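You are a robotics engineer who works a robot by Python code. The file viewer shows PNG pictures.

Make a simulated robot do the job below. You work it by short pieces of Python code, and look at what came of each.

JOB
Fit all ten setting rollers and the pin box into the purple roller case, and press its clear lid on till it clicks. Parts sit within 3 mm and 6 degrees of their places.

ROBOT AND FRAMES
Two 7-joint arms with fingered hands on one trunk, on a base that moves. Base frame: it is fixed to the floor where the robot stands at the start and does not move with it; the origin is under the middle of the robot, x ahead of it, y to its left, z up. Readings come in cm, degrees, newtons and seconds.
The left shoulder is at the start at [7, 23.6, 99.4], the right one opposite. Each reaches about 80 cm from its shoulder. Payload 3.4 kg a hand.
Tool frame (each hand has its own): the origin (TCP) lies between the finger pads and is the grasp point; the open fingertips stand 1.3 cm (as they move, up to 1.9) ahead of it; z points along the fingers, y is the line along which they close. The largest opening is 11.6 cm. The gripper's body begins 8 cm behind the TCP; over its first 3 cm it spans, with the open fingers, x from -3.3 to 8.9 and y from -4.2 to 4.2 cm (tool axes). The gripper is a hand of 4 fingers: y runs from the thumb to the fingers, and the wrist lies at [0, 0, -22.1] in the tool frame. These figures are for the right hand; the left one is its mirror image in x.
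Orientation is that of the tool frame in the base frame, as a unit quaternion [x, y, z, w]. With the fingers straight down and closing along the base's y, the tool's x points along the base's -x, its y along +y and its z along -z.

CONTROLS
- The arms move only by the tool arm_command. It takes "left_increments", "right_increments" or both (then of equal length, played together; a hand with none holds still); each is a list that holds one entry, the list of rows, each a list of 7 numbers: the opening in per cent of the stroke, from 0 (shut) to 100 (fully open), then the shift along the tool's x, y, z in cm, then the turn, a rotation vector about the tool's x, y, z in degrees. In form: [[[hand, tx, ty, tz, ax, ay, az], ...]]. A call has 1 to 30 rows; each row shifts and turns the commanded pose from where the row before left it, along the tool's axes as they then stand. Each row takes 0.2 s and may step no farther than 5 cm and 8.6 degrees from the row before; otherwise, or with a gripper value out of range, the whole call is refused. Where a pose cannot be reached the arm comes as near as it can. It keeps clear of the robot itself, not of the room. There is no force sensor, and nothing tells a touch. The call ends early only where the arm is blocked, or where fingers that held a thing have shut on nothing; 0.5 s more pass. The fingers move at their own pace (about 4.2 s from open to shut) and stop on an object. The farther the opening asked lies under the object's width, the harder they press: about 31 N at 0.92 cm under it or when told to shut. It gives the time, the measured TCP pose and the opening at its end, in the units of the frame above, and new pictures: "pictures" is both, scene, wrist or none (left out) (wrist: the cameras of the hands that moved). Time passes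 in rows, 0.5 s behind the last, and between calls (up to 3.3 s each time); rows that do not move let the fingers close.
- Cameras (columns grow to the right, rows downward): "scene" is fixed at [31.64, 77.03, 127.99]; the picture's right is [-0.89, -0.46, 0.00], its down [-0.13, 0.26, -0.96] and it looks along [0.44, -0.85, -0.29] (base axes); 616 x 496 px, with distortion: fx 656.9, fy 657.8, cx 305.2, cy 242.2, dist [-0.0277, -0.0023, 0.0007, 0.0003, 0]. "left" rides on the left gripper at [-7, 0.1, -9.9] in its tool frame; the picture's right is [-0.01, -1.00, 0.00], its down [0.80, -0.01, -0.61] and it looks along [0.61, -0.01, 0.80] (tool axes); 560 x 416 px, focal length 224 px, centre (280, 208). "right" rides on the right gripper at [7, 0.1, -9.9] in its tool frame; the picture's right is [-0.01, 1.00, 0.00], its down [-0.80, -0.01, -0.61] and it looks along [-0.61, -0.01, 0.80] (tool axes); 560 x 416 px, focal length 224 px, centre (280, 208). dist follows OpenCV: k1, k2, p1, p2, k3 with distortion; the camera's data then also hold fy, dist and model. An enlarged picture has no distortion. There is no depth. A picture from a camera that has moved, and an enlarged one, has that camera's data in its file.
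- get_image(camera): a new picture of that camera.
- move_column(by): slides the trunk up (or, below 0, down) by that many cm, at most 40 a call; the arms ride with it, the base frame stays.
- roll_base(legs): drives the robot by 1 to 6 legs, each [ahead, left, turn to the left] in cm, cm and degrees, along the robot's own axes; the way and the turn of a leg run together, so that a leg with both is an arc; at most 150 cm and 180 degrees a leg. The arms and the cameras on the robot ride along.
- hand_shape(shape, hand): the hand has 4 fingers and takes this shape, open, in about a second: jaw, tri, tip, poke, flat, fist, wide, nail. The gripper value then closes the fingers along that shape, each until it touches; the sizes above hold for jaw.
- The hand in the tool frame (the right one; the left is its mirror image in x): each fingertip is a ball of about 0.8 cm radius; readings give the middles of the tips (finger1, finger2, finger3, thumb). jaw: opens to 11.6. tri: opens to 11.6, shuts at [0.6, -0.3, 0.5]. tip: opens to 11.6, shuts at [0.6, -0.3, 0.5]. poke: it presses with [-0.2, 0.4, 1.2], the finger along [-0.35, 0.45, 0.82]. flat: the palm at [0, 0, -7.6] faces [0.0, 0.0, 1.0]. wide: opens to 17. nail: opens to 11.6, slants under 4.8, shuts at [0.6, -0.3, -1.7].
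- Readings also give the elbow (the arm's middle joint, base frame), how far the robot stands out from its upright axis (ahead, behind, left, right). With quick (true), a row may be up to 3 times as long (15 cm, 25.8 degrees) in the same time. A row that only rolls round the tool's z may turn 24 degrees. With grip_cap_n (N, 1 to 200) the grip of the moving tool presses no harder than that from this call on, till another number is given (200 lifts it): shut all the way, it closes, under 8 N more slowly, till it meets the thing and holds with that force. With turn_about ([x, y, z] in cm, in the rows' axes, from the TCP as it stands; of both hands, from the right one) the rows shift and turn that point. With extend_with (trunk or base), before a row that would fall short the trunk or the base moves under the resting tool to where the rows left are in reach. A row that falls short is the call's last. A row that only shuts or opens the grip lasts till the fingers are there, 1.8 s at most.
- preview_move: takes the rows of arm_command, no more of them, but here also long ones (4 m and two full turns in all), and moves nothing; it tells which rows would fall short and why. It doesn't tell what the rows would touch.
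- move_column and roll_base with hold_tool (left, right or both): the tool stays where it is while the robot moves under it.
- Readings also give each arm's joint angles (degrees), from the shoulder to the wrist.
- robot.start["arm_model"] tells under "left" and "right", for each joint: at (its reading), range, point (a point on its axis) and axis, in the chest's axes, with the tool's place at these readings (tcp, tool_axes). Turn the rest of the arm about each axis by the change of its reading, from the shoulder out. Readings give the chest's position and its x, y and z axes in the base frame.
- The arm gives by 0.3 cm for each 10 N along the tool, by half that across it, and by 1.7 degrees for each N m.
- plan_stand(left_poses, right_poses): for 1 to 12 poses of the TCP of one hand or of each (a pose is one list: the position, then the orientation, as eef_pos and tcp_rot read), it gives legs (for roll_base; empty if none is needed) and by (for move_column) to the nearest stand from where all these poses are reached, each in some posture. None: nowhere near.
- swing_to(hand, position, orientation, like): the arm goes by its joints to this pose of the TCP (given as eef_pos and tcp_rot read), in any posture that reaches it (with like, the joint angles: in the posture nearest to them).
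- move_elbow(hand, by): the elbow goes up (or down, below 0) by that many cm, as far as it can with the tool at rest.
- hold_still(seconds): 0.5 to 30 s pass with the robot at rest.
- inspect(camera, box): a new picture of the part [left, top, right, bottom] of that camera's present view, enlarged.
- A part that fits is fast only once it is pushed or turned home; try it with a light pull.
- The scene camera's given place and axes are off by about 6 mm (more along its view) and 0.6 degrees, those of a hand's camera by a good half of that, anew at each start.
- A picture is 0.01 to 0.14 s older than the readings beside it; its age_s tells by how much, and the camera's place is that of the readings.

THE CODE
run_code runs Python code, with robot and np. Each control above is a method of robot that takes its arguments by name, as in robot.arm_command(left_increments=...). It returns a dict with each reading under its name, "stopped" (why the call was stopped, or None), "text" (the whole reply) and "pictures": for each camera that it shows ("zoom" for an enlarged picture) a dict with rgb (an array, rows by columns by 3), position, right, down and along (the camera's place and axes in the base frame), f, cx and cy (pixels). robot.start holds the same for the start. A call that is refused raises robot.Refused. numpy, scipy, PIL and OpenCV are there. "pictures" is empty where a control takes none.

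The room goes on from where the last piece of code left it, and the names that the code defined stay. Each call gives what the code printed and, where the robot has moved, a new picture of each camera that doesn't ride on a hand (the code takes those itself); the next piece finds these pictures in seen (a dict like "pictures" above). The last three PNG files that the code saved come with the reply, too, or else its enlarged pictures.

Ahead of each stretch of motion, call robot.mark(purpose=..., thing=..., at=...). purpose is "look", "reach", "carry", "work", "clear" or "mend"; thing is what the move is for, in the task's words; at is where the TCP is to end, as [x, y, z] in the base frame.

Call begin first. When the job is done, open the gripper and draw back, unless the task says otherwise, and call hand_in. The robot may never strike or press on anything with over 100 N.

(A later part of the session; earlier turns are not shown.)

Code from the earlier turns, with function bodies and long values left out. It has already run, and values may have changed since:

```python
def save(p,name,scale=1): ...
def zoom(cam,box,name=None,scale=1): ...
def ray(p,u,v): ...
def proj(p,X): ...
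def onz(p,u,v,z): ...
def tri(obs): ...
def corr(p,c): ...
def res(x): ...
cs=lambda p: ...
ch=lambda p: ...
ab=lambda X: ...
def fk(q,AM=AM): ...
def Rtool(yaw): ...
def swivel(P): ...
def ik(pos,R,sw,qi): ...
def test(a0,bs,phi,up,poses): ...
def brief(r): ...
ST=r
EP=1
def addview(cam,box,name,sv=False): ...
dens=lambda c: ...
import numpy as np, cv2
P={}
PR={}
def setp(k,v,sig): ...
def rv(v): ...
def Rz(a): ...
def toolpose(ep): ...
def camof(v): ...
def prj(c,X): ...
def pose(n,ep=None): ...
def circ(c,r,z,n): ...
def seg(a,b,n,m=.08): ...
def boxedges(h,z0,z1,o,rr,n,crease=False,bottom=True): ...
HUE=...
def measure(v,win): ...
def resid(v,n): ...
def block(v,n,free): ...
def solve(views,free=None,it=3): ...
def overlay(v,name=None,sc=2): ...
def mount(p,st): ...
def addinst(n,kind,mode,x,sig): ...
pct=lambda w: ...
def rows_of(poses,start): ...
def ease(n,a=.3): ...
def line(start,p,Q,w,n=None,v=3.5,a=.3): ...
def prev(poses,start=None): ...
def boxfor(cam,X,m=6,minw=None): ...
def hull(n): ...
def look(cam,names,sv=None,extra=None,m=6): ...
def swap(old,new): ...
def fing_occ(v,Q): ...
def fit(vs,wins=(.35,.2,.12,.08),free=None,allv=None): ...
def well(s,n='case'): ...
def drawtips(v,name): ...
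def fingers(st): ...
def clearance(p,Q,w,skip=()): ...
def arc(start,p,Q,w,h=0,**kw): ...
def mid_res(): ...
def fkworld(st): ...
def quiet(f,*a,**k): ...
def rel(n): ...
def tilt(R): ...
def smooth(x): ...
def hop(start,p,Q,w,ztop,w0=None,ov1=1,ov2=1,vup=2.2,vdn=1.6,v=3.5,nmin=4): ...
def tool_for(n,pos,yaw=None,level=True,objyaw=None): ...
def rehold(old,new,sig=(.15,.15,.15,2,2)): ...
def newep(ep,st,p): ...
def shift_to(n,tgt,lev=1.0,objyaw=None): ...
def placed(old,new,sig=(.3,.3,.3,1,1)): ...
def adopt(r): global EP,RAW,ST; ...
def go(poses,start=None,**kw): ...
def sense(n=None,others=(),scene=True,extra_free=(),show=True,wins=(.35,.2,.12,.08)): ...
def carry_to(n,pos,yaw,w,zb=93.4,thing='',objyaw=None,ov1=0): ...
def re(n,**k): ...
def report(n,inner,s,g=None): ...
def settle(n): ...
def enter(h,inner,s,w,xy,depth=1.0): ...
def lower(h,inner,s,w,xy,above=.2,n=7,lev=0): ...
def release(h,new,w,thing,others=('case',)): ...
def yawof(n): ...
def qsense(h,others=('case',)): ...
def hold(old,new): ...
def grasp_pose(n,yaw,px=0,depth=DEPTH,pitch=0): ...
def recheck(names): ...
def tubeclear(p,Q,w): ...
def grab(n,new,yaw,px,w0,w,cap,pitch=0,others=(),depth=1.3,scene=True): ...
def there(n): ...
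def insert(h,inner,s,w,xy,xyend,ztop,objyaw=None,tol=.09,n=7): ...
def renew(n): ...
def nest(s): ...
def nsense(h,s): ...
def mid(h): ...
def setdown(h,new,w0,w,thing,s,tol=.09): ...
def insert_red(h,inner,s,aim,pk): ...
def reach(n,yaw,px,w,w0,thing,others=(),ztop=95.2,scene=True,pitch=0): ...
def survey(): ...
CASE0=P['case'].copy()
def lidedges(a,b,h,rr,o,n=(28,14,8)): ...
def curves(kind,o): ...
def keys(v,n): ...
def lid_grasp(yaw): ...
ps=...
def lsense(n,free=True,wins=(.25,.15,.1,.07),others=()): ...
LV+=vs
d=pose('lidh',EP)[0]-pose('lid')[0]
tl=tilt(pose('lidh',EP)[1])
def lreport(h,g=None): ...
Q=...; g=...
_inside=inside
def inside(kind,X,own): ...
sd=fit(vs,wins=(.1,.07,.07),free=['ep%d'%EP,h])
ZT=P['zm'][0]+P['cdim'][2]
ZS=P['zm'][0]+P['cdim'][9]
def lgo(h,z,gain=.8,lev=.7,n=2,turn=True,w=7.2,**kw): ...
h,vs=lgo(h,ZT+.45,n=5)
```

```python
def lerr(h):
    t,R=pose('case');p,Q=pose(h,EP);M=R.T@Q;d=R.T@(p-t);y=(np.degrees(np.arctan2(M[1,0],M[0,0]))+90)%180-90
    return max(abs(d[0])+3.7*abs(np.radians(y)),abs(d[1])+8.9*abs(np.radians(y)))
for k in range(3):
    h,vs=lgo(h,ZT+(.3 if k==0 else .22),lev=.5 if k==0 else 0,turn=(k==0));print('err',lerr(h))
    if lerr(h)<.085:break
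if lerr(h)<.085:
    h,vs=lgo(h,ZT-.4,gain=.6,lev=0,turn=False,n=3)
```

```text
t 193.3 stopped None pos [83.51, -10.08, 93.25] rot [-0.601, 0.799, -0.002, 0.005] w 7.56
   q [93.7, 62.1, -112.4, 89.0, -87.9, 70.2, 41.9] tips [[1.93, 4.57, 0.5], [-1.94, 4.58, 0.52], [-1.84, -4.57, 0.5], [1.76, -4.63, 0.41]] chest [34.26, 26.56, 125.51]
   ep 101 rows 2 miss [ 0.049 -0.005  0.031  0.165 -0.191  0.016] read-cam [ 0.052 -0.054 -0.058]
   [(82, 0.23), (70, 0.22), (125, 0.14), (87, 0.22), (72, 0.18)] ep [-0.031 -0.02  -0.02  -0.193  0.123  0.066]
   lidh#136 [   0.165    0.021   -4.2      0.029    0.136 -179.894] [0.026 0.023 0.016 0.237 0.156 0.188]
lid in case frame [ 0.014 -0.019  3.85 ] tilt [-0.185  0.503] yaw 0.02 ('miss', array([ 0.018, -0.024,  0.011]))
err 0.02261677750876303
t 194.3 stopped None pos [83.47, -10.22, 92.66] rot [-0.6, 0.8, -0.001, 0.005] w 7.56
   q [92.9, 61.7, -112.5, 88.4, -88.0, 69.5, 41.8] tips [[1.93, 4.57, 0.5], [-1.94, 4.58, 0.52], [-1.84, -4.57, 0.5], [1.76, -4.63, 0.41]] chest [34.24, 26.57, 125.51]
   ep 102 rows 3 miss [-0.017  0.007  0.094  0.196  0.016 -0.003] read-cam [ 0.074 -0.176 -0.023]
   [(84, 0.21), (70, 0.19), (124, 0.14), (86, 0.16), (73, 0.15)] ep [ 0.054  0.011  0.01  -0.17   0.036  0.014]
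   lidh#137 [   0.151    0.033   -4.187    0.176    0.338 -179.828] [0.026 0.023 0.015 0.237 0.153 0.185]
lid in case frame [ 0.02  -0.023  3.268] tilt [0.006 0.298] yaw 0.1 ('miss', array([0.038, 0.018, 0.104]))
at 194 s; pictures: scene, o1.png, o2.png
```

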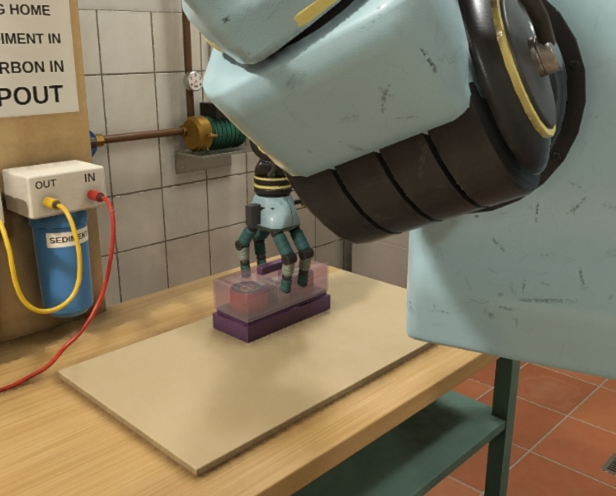

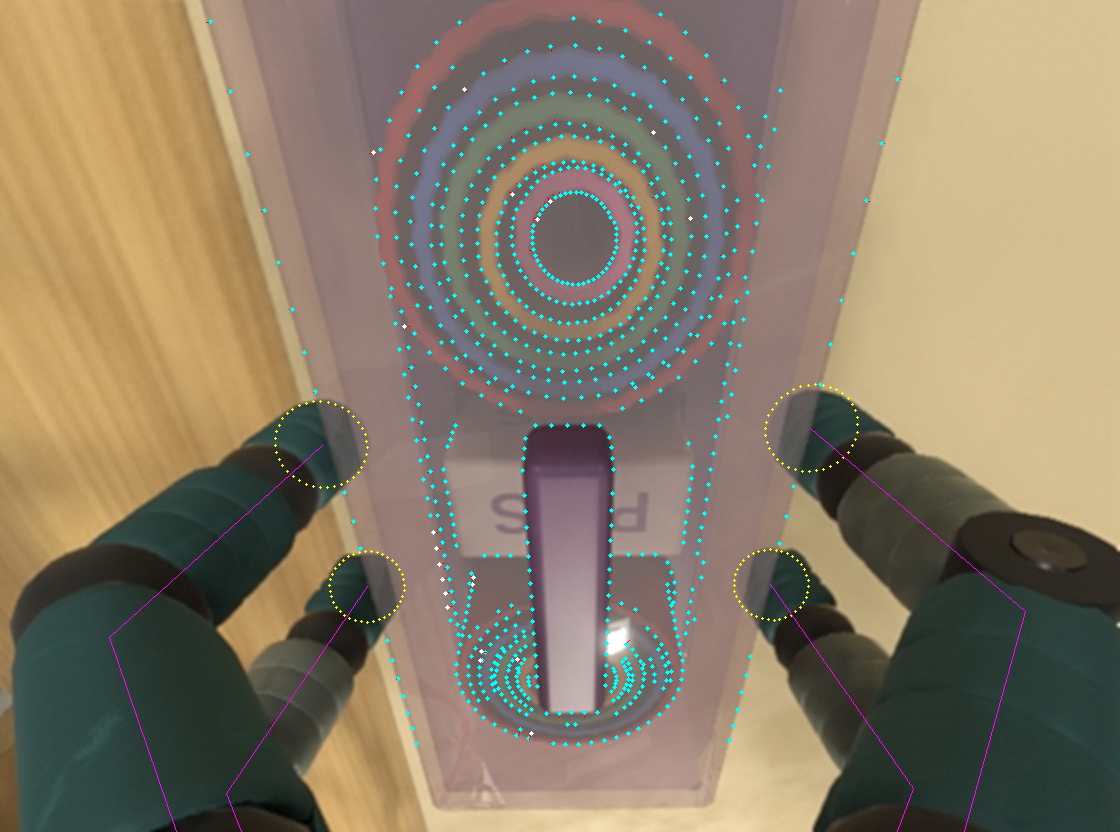

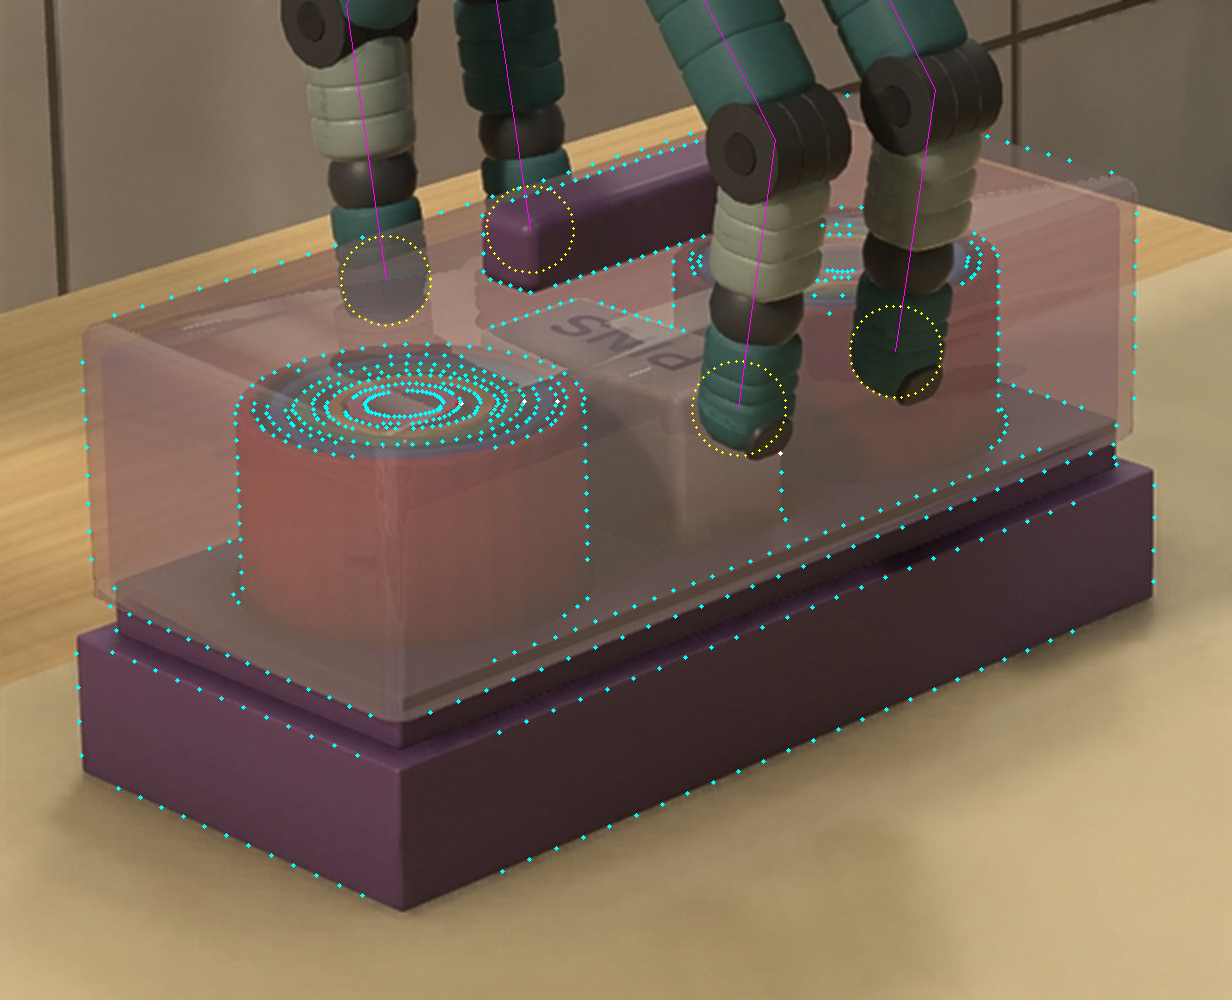

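```python
t,R=toolpose(EP);dz=pose(h,EP)[0][2]-ZS
robot.mark(purpose='work',thing='clear lid',at=(t-[0,0,dz]).tolist())
g=t-[0,0,dz+.7]
go(line((t,R),g,R,7.0,n=6),grip_cap_n=31)
h=re(h,sig=(.1,.1,.5,.7,.7))
P[h][2]+=max(0,ZS-pose(h,EP)[0][2])
vs=lsense(h,others=['case'],wins=(.25,.14,.1,.07));lreport(h,g)
save(vs[2]['p'],'o3.png',2)
```

```text
t 196.2 stopped None pos [83.56, -9.95, 92.09] rot [-0.599, 0.8, 0.0, 0.005] w 7.37
   q [91.6, 60.4, -112.3, 86.3, -87.5, 68.6, 41.2] tips [[1.93, 4.57, 0.5], [-1.94, 4.58, 0.52], [-1.88, -4.53, 0.49], [1.97, -4.5, 0.42]] chest [34.01, 26.85, 125.52]
   ep 103 rows 6 miss [ 0.115 -0.004  0.762  0.197  0.004 -0.235] read-cam [-0.005  0.087  0.075]
   [(85, 0.23), (69, 0.21), (122, 0.15), (83, 0.17), (72, 0.23)] ep [-0.058  0.049  0.021 -0.137  0.135  0.124]
   lidh#138 [   0.161    0.068   -4.073    0.442    0.346 -179.904] [0.027 0.023 0.015 0.239 0.16  0.187]
lid in case frame [ 0.09  -0.019  2.724] tilt [-0.006 -0.118] yaw -0.09 ('miss', array([0.057, 0.045, 0.782]))
at 196 s; pictures: scene, o1.png, o2.png, o3.png
```

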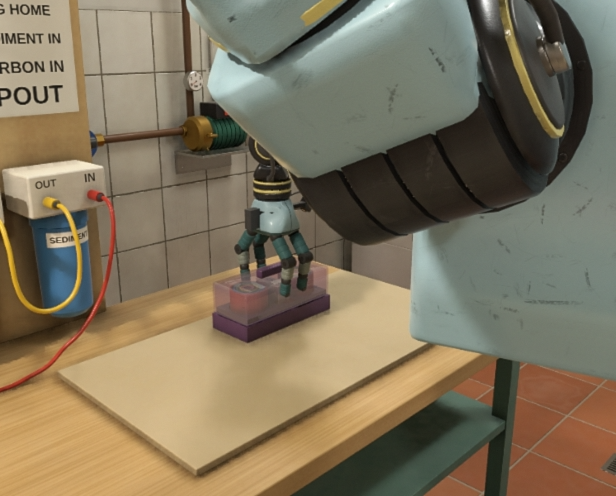

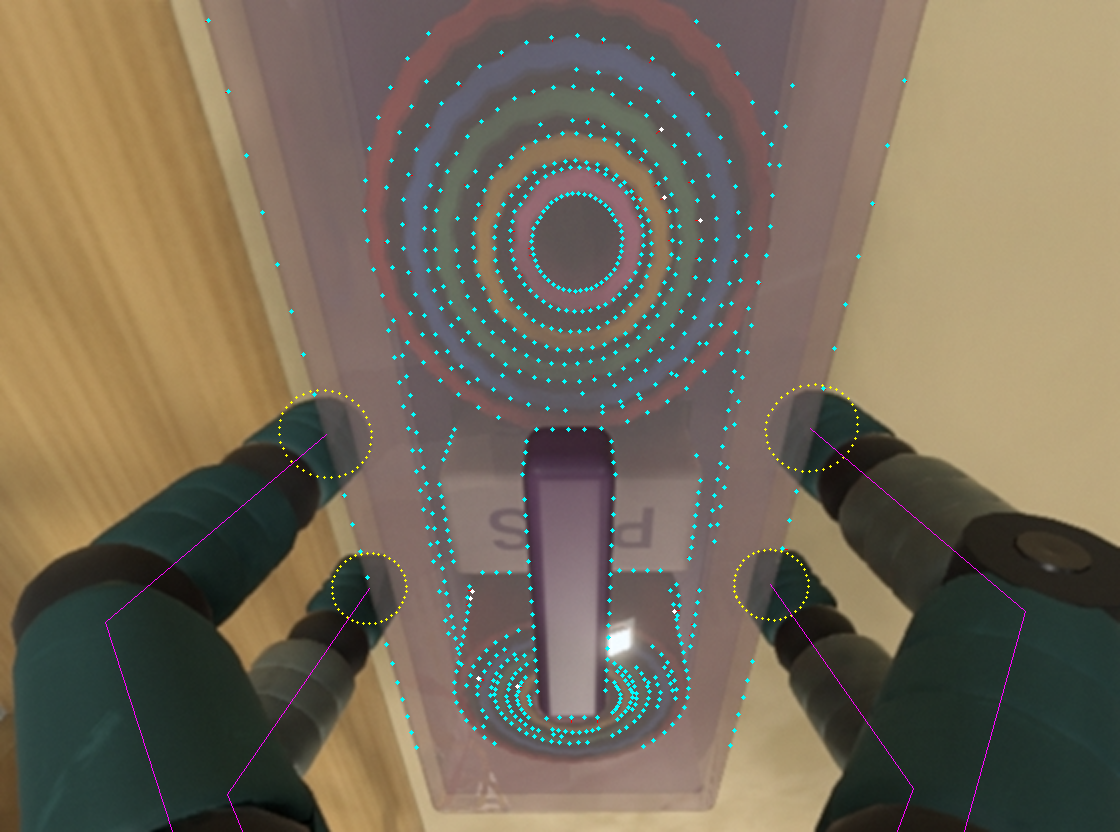

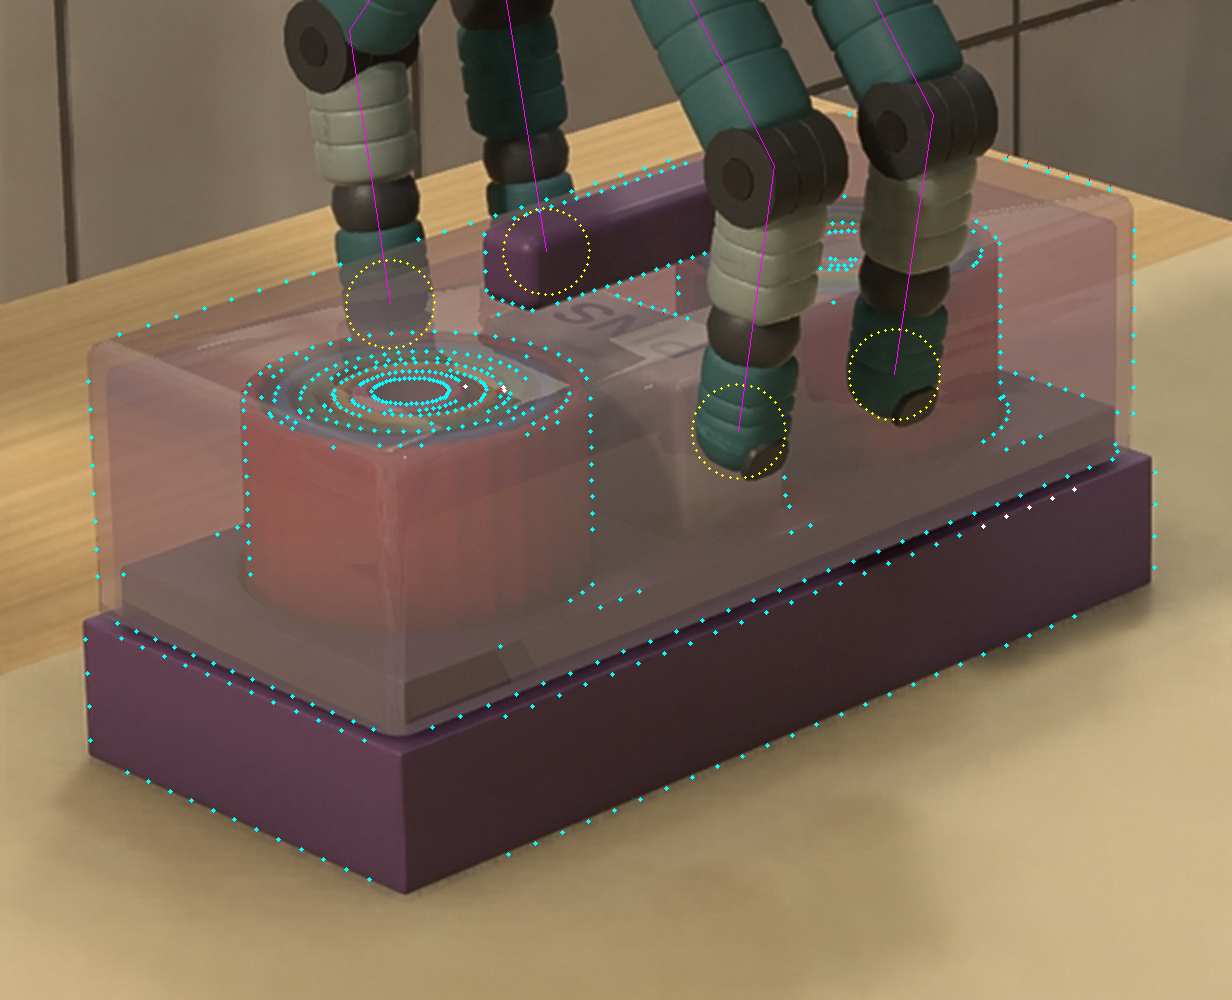

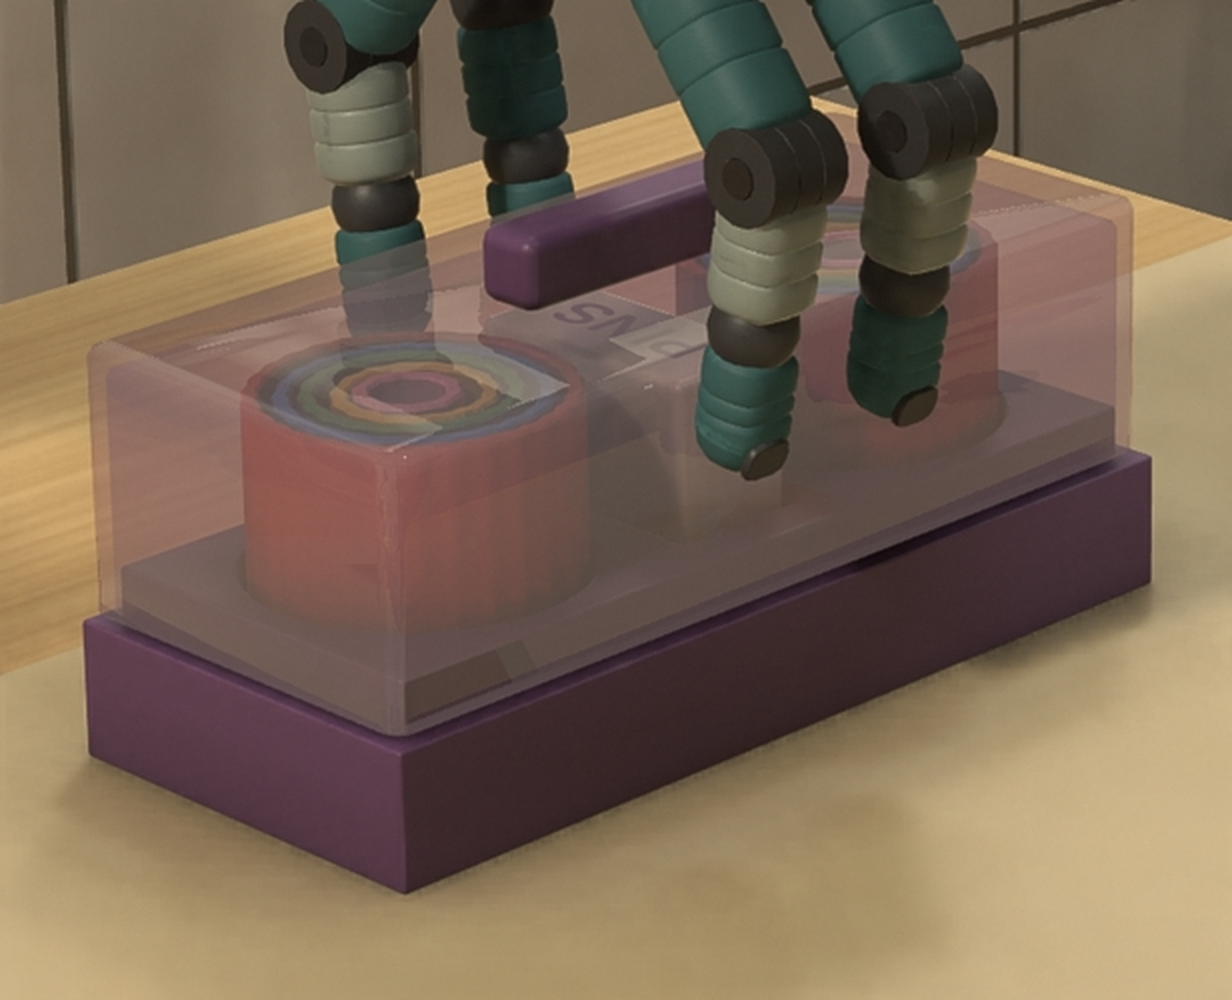

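```python
print(ST['chest axes'])
t,R=toolpose(EP);g=t-[0,0,.55]
go(line((t,R),g,R,7.0,n=3));print(ST['chest axes'])
INNER=nest(1)+nest(-1)+['boxC']
def lsense2(h,wins=(.2,.14,.1,.07)):
    t,R=pose('case');relp={n:R.T@(pose(n)[0]-t) for n in INNER}
    for n in INNER+['case']:renew(n)
    vs=quiet(lsense,h,others=['case'],wins=wins[:2])
    for w_ in wins[1:]:
        quiet(fit,vs,wins=(w_,),free=['ep%d'%EP,h,'case']);t,R=pose('case')
        for n in INNER:P[n][:3]=t+R@relp[n]
    quiet(fit,vs,wins=wins[-1:],free=['ep%d'%EP,h])
    print(h,P[h],'case',P['case']-CASE0);drawtips(vs[2],'o2.png');drawtips(vs[0],'o1.png');save(vs[2]['p'],'o3.png',2);return vs
h=re(h,sig=(.1,.1,.5,.7,.7));P[h][2]+=max(0,ZS+.05-pose(h,EP)[0][2])
vs=lsense2(h);lreport(h,g)
```

```text
[[1.0, -0.008, 0.0003], [0.008, 1.0, -0.0008], [-0.0003, 0.0008, 1.0]]
t 197.1 stopped None pos [83.48, -10.02, 91.83] rot [-0.599, 0.801, 0.0, 0.007] w 7.37
   q [91.2, 60.3, -112.3, 86.1, -87.7, 68.2, 41.2] tips [[1.93, 4.57, 0.5], [-1.94, 4.58, 0.52], [-1.88, -4.53, 0.49], [1.97, -4.5, 0.42]] chest [33.81, 26.72, 125.41]
   ep 104 rows 3 miss [-0.043 -0.085  0.318  0.246 -0.278 -0.244] read-cam [0.016 0.053 0.027]
[[1.0, -0.0081, 0.0013], [0.0081, 1.0, -0.0009], [-0.0013, 0.0009, 1.0]]
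lidh#139 [   0.122    0.091   -4.028    0.647    0.364 -179.828] case [ 0.055 -0.014 -0.1  ]
lid in case frame [0.041 0.019 2.607] tilt [-0.119 -0.147] yaw -0.04 ('miss', array([ 0.024, -0.025,  0.388]))
at 197 s; pictures: scene, o2.png, o1.png, o3.png
```

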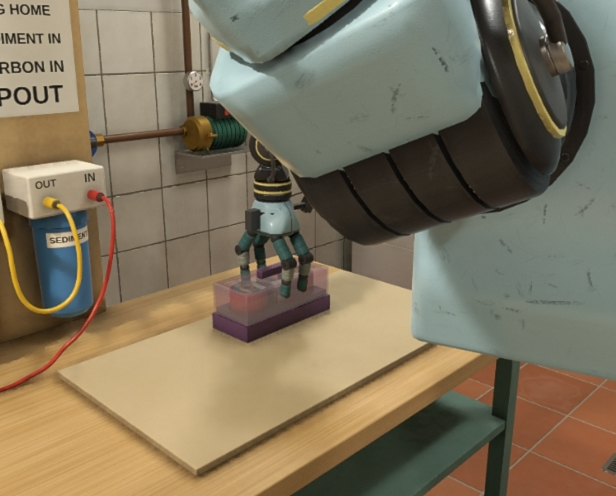

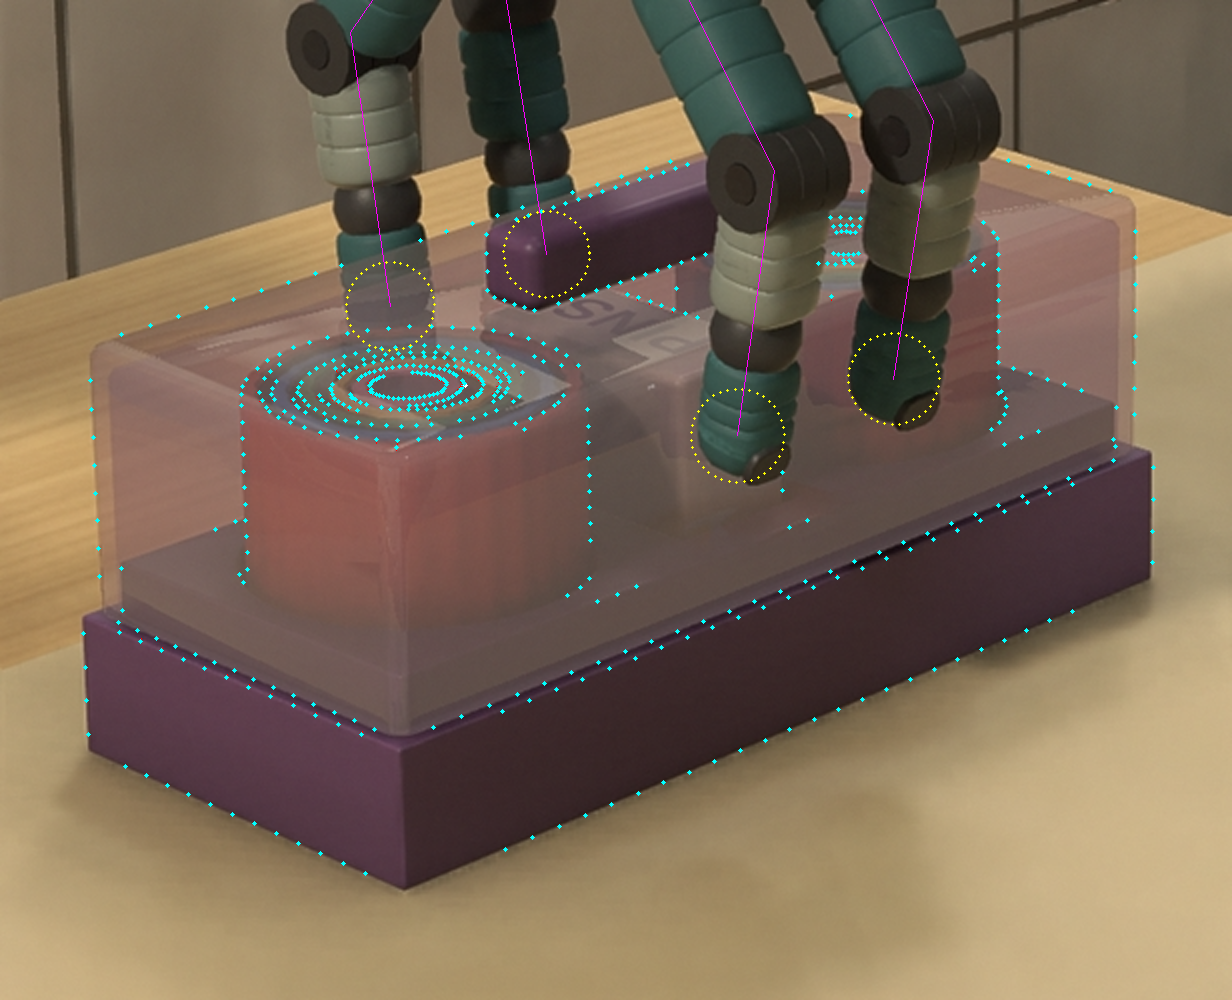

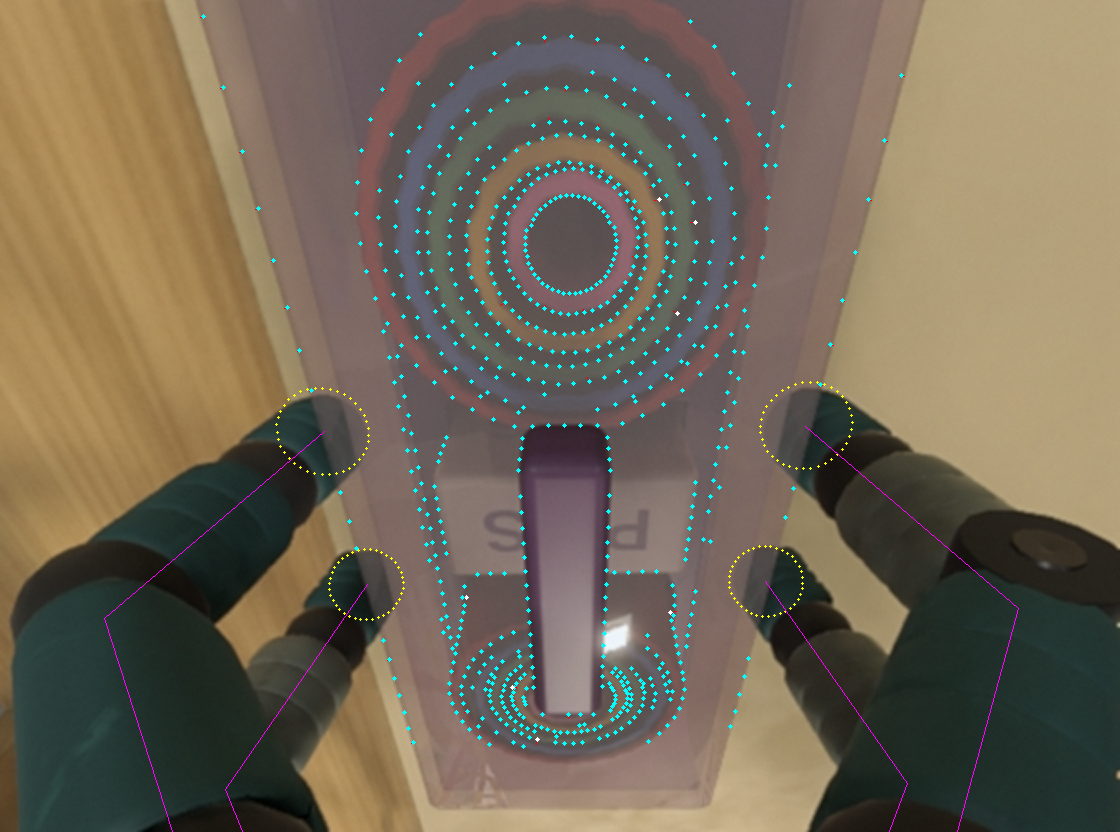

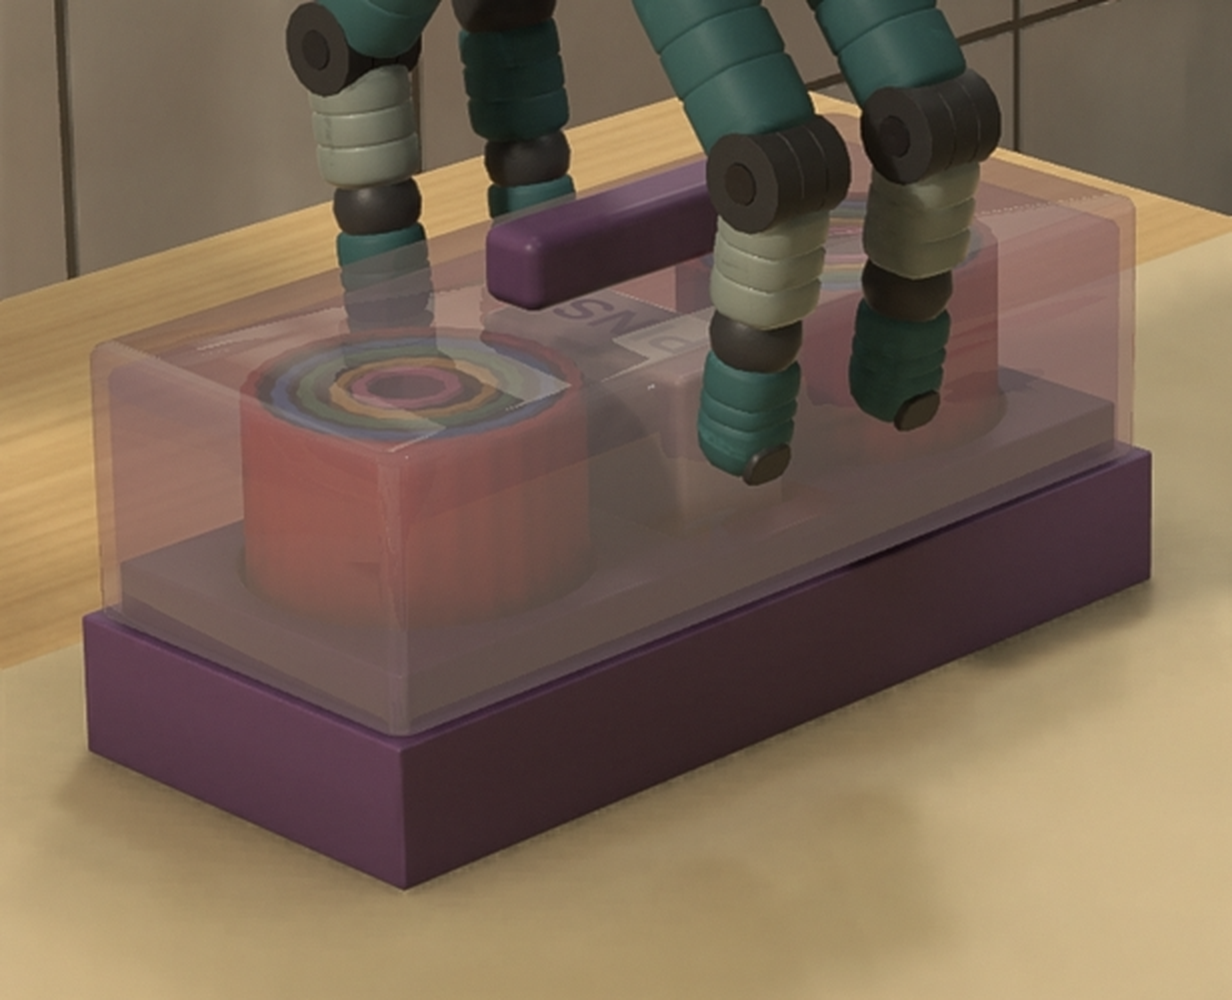

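```python
t,R=toolpose(EP);g=t-[0,0,.42]
go(line((t,R),g,R,7.0,n=3));print(ST['chest axes'])
h=re(h,sig=(.1,.1,.5,.7,.7));P[h][2]+=max(0,ZS-pose(h,EP)[0][2])
vs=lsense2(h);lreport(h,g)
```

```text
t 198.1 stopped None pos [83.49, -9.88, 91.7] rot [-0.598, 0.802, -0.002, 0.007] w 7.37
   q [90.9, 60.2, -112.3, 85.9, -87.9, 67.8, 41.2] tips [[1.93, 4.57, 0.5], [-1.94, 4.58, 0.52], [-1.88, -4.53, 0.49], [1.97, -4.5, 0.42]] chest [33.76, 26.8, 125.47]
   ep 105 rows 3 miss [ 0.057  0.101  0.156  0.063 -0.327 -0.125] read-cam [-0.099  0.031  0.09 ]
[[1.0, -0.0079, 0.0021], [0.0079, 1.0, -0.0015], [-0.0021, 0.0015, 1.0]]
lidh#152 [   0.099    0.112   -3.888    0.892    0.348 -179.805] case [ 0.062 -0.008 -0.077]
lid in case frame [0.037 0.018 2.605] tilt [-0.11 -0.15] yaw -0.06 ('miss', array([0.019, 0.025, 0.279]))
at 198 s; pictures: scene, o2.png, o1.png, o3.png
```

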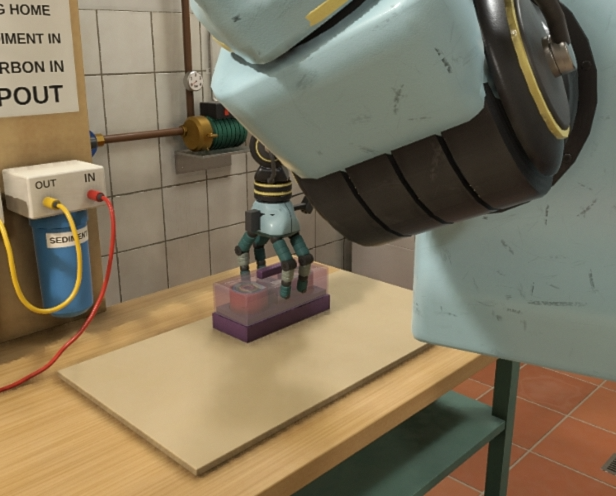

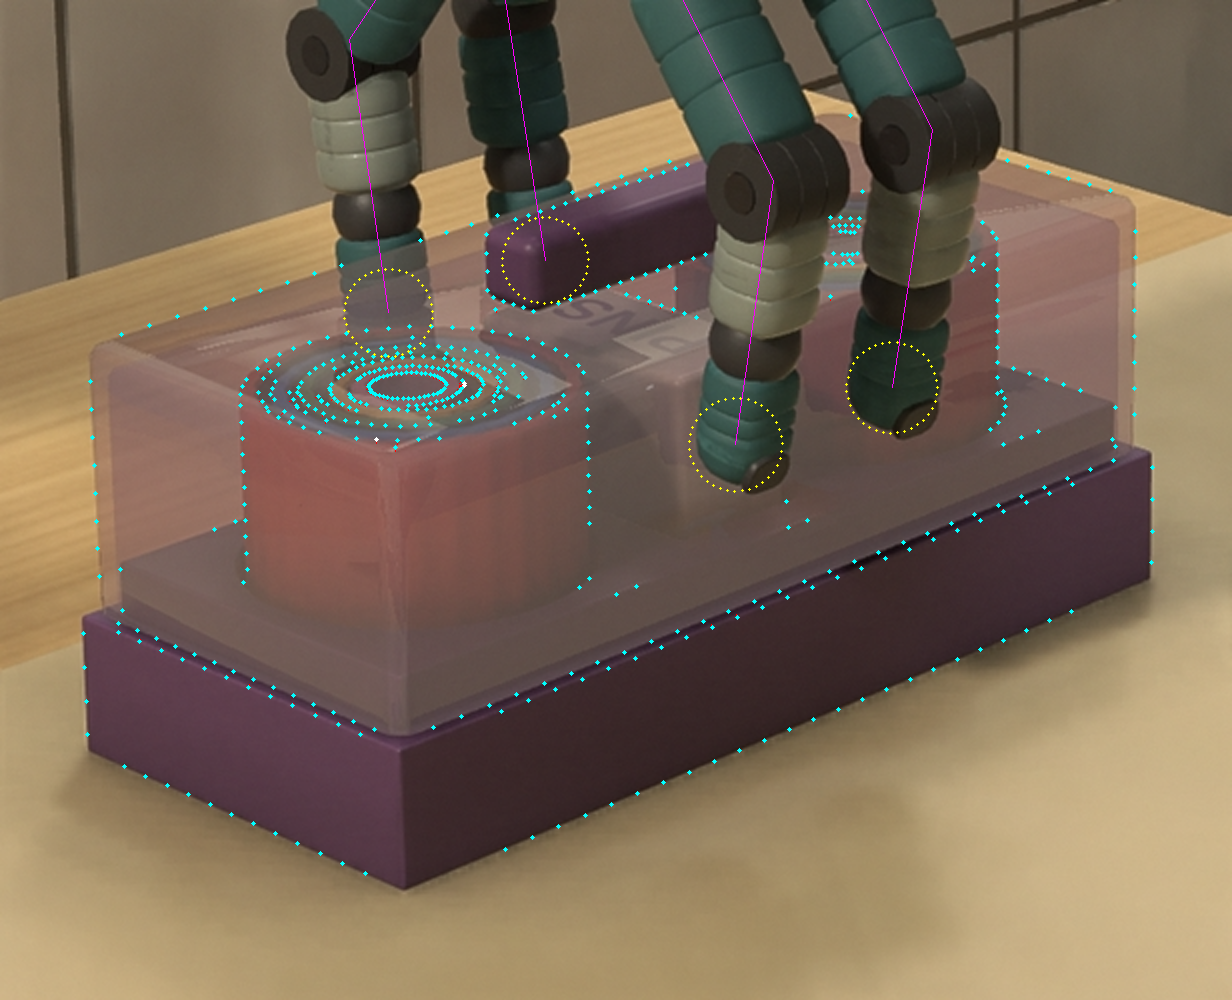

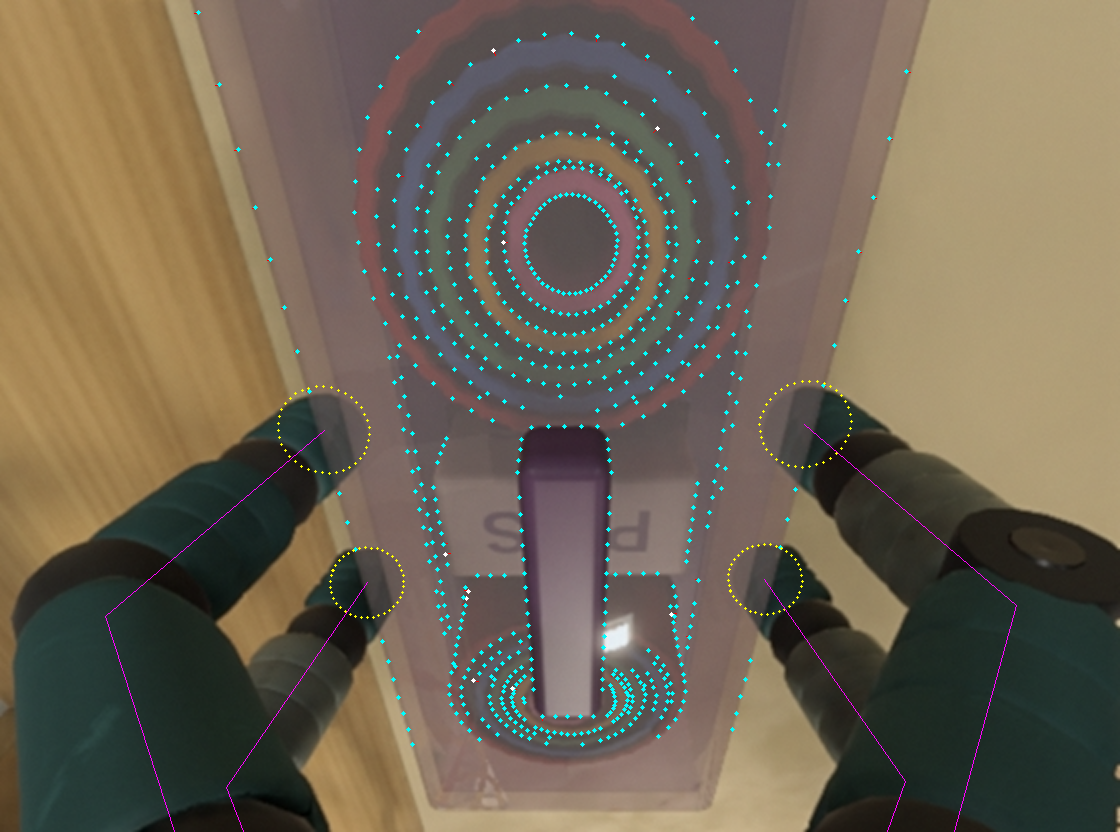

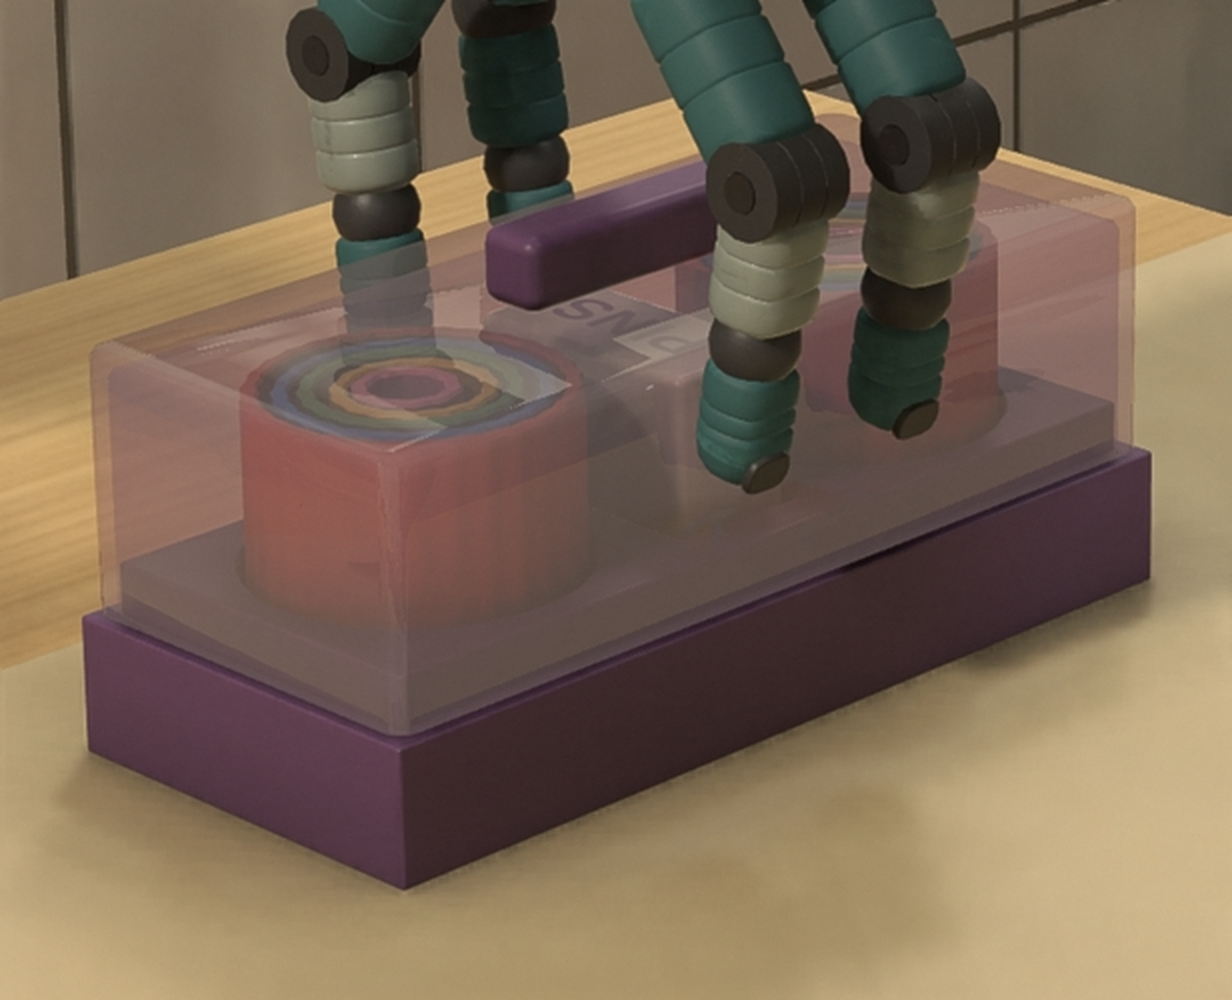

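```python
BOX=[205,250,340,350]
before=zoom('scene',BOX)
t,R=toolpose(EP);g=t+[0,0,1.9];T_PRESS=t.copy()
go(line((t,R),g,R,7.0,n=7));print(ST['chest axes'])
after=zoom('scene',BOX)
def shift(a,b,X,n=14):
    c=camof(dict(cam='scene',p=a,ep=0));u=prj(c,np.array([X]))[0];x,y=int(u[0]),int(u[1])
    A_=cv2.resize(a['rgb'][y-n:y+n,x-n:x+n],None,fx=4,fy=4,interpolation=cv2.INTER_CUBIC);m=16
    B_=cv2.resize(b['rgb'][y-n-m:y+n+m,x-n-m:x+n+m],None,fx=4,fy=4,interpolation=cv2.INTER_CUBIC)
    r_=cv2.matchTemplate(B_,A_,cv2.TM_CCOEFF_NORMED);j=np.unravel_index(r_.argmax(),r_.shape);s=((X-c['position'])@c['along'])/c['f']
    return np.array([(j[1]/4-m)*s,-(j[0]/4-m)*s/.94]).round(2)
tc,Rc=pose('case')
PTS={'case near bottom':[9.4,4.2,0],'case left bottom':[9.4,-4.2,0],'case right bottom':[-9.4,4.2,0],'handle end':[2.9,0,8.3],'lid left top':[9.2,-4,7.6]}
for k,x in PTS.items():print(k,'right, up:',shift(before,after,tc+Rc@x))
save(after,'o3.png',2)
```

```text
t 199.8 stopped None pos [83.54, -10.07, 92.08] rot [-0.598, 0.802, 0.001, 0.004] w 7.38
   q [91.7, 61.3, -112.0, 87.7, -88.2, 69.1, 42.0] tips [[1.93, 4.57, 0.5], [-1.94, 4.58, 0.52], [-1.88, -4.53, 0.49], [1.86, -4.48, 0.39]] chest [34.39, 26.64, 125.42]
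   ep 106 rows 7 miss [ 0.007 -0.05  -1.632  0.183  0.495 -0.115] read-cam [-0.018 -0.033  0.079]
[[1.0, -0.0079, -0.0029], [0.0079, 1.0, 0.0009], [0.0028, -0.0009, 1.0]]
case near bottom right, up: [0.17 0.05]
case left bottom right, up: [0.11 0.17]
case right bottom right, up: [0.12 0.27]
handle end right, up: [0.06 0.21]
lid left top right, up: [0.06 0.03]
at 200 s; pictures: scene, o3.png
```

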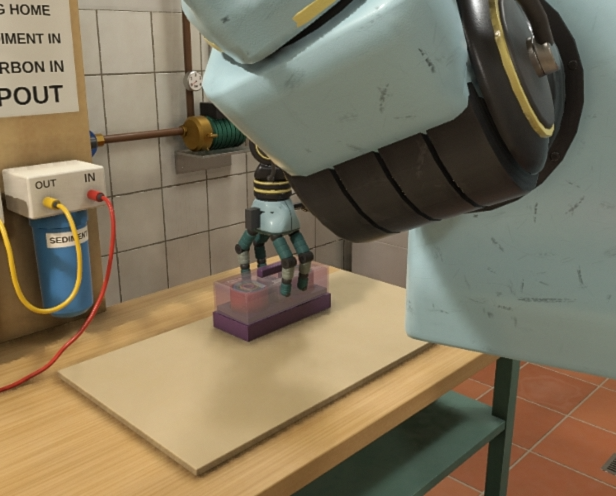

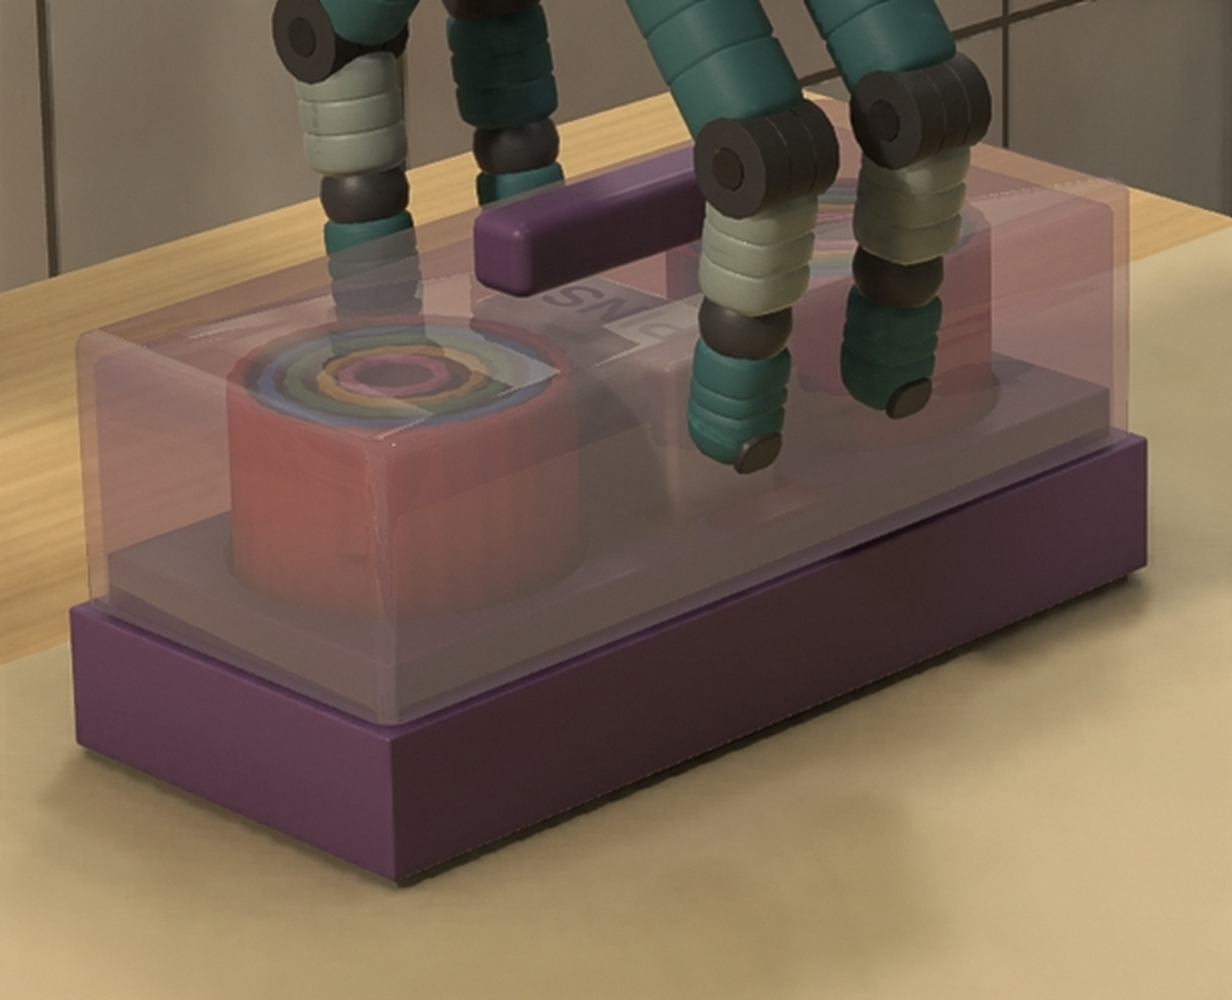

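```python
t,R=toolpose(EP);g=t-[0,0,.5]
go(line((t,R),g,R,7.0,n=4))
now=zoom('scene',BOX);sh={k:shift(before,now,tc+Rc@x) for k,x in PTS.items()};print(sh)
assert abs(sh['handle end'][1])<.1
t,R=toolpose(EP);end=t+[-4,1,14]
robot.mark(purpose='clear',thing='clear lid',at=end.tolist())
go([(t,R,9.6)])
vh=[look('right',['case','redL','redR']),look('right',['redR'],'o1.png'),look('right',['redL'],'o2.png')]
t,R=toolpose(EP)
ps=[(t+[-4*smooth((s-.35)/.65),smooth((s-.35)/.65),14*s],R,9.6 if s<.3 else 11.6) for s in ease(8)]
go(ps)
fin=zoom('scene',BOX);save(fin,'o3.png',2)
```

```text
t 201.0 stopped None pos [83.57, -10.14, 91.81] rot [-0.598, 0.802, 0.001, 0.005] w 7.37
   q [91.3, 61.2, -112.0, 87.4, -88.3, 68.5, 41.9] tips [[1.93, 4.57, 0.5], [-1.94, 4.58, 0.52], [-1.88, -4.53, 0.49], [1.87, -4.45, 0.37]] chest [34.34, 26.73, 125.51]
   ep 107 rows 4 miss [-0.073 -0.144  0.396 -0.031 -0.338  0.016] read-cam [ 0.094  0.058 -0.126]
{'case near bottom': array([0.07, 0.03]), 'case left bottom': array([0.1 , 0.03]), 'case right bottom': array([0.12, 0.02]), 'handle end': array([0.1 , 0.03]), 'lid left top': array([0.1 , 0.04])}
t 202.2 stopped None pos [83.56, -10.07, 91.65] rot [-0.597, 0.802, 0.001, 0.004] w 9.57
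   q [91.1, 60.9, -112.0, 87.1, -88.2, 68.5, 41.9] tips [[1.84, 5.63, 0.51], [-1.87, 5.55, 0.53], [-1.91, -5.62, 0.54], [1.8, -5.67, 0.38]] chest [34.38, 26.7, 125.49]
   ep 108 rows 1 miss [-0.031  0.055 -0.249 -0.059  0.113 -0.038] read-cam [0.068 0.044 0.025]
t 204.2 stopped None pos [79.41, -9.08, 105.71] rot [-0.597, 0.802, 0.001, 0.004] w 11.57
   q [108.8, 71.8, -107.3, 103.9, -84.2, 88.7, 47.3] tips [[1.84, 6.55, 0.51], [-1.85, 6.57, 0.52], [-1.88, -6.6, 0.58], [1.8, -6.56, 0.43]] chest [34.2, 26.56, 125.24]
   ep 109 rows 8 miss [-0.04   0.006  0.21   0.082 -0.103  0.08 ] read-cam [-0.076  0.006 -0.138]
at 204 s; pictures: scene, o1.png, o2.png, o3.png
```

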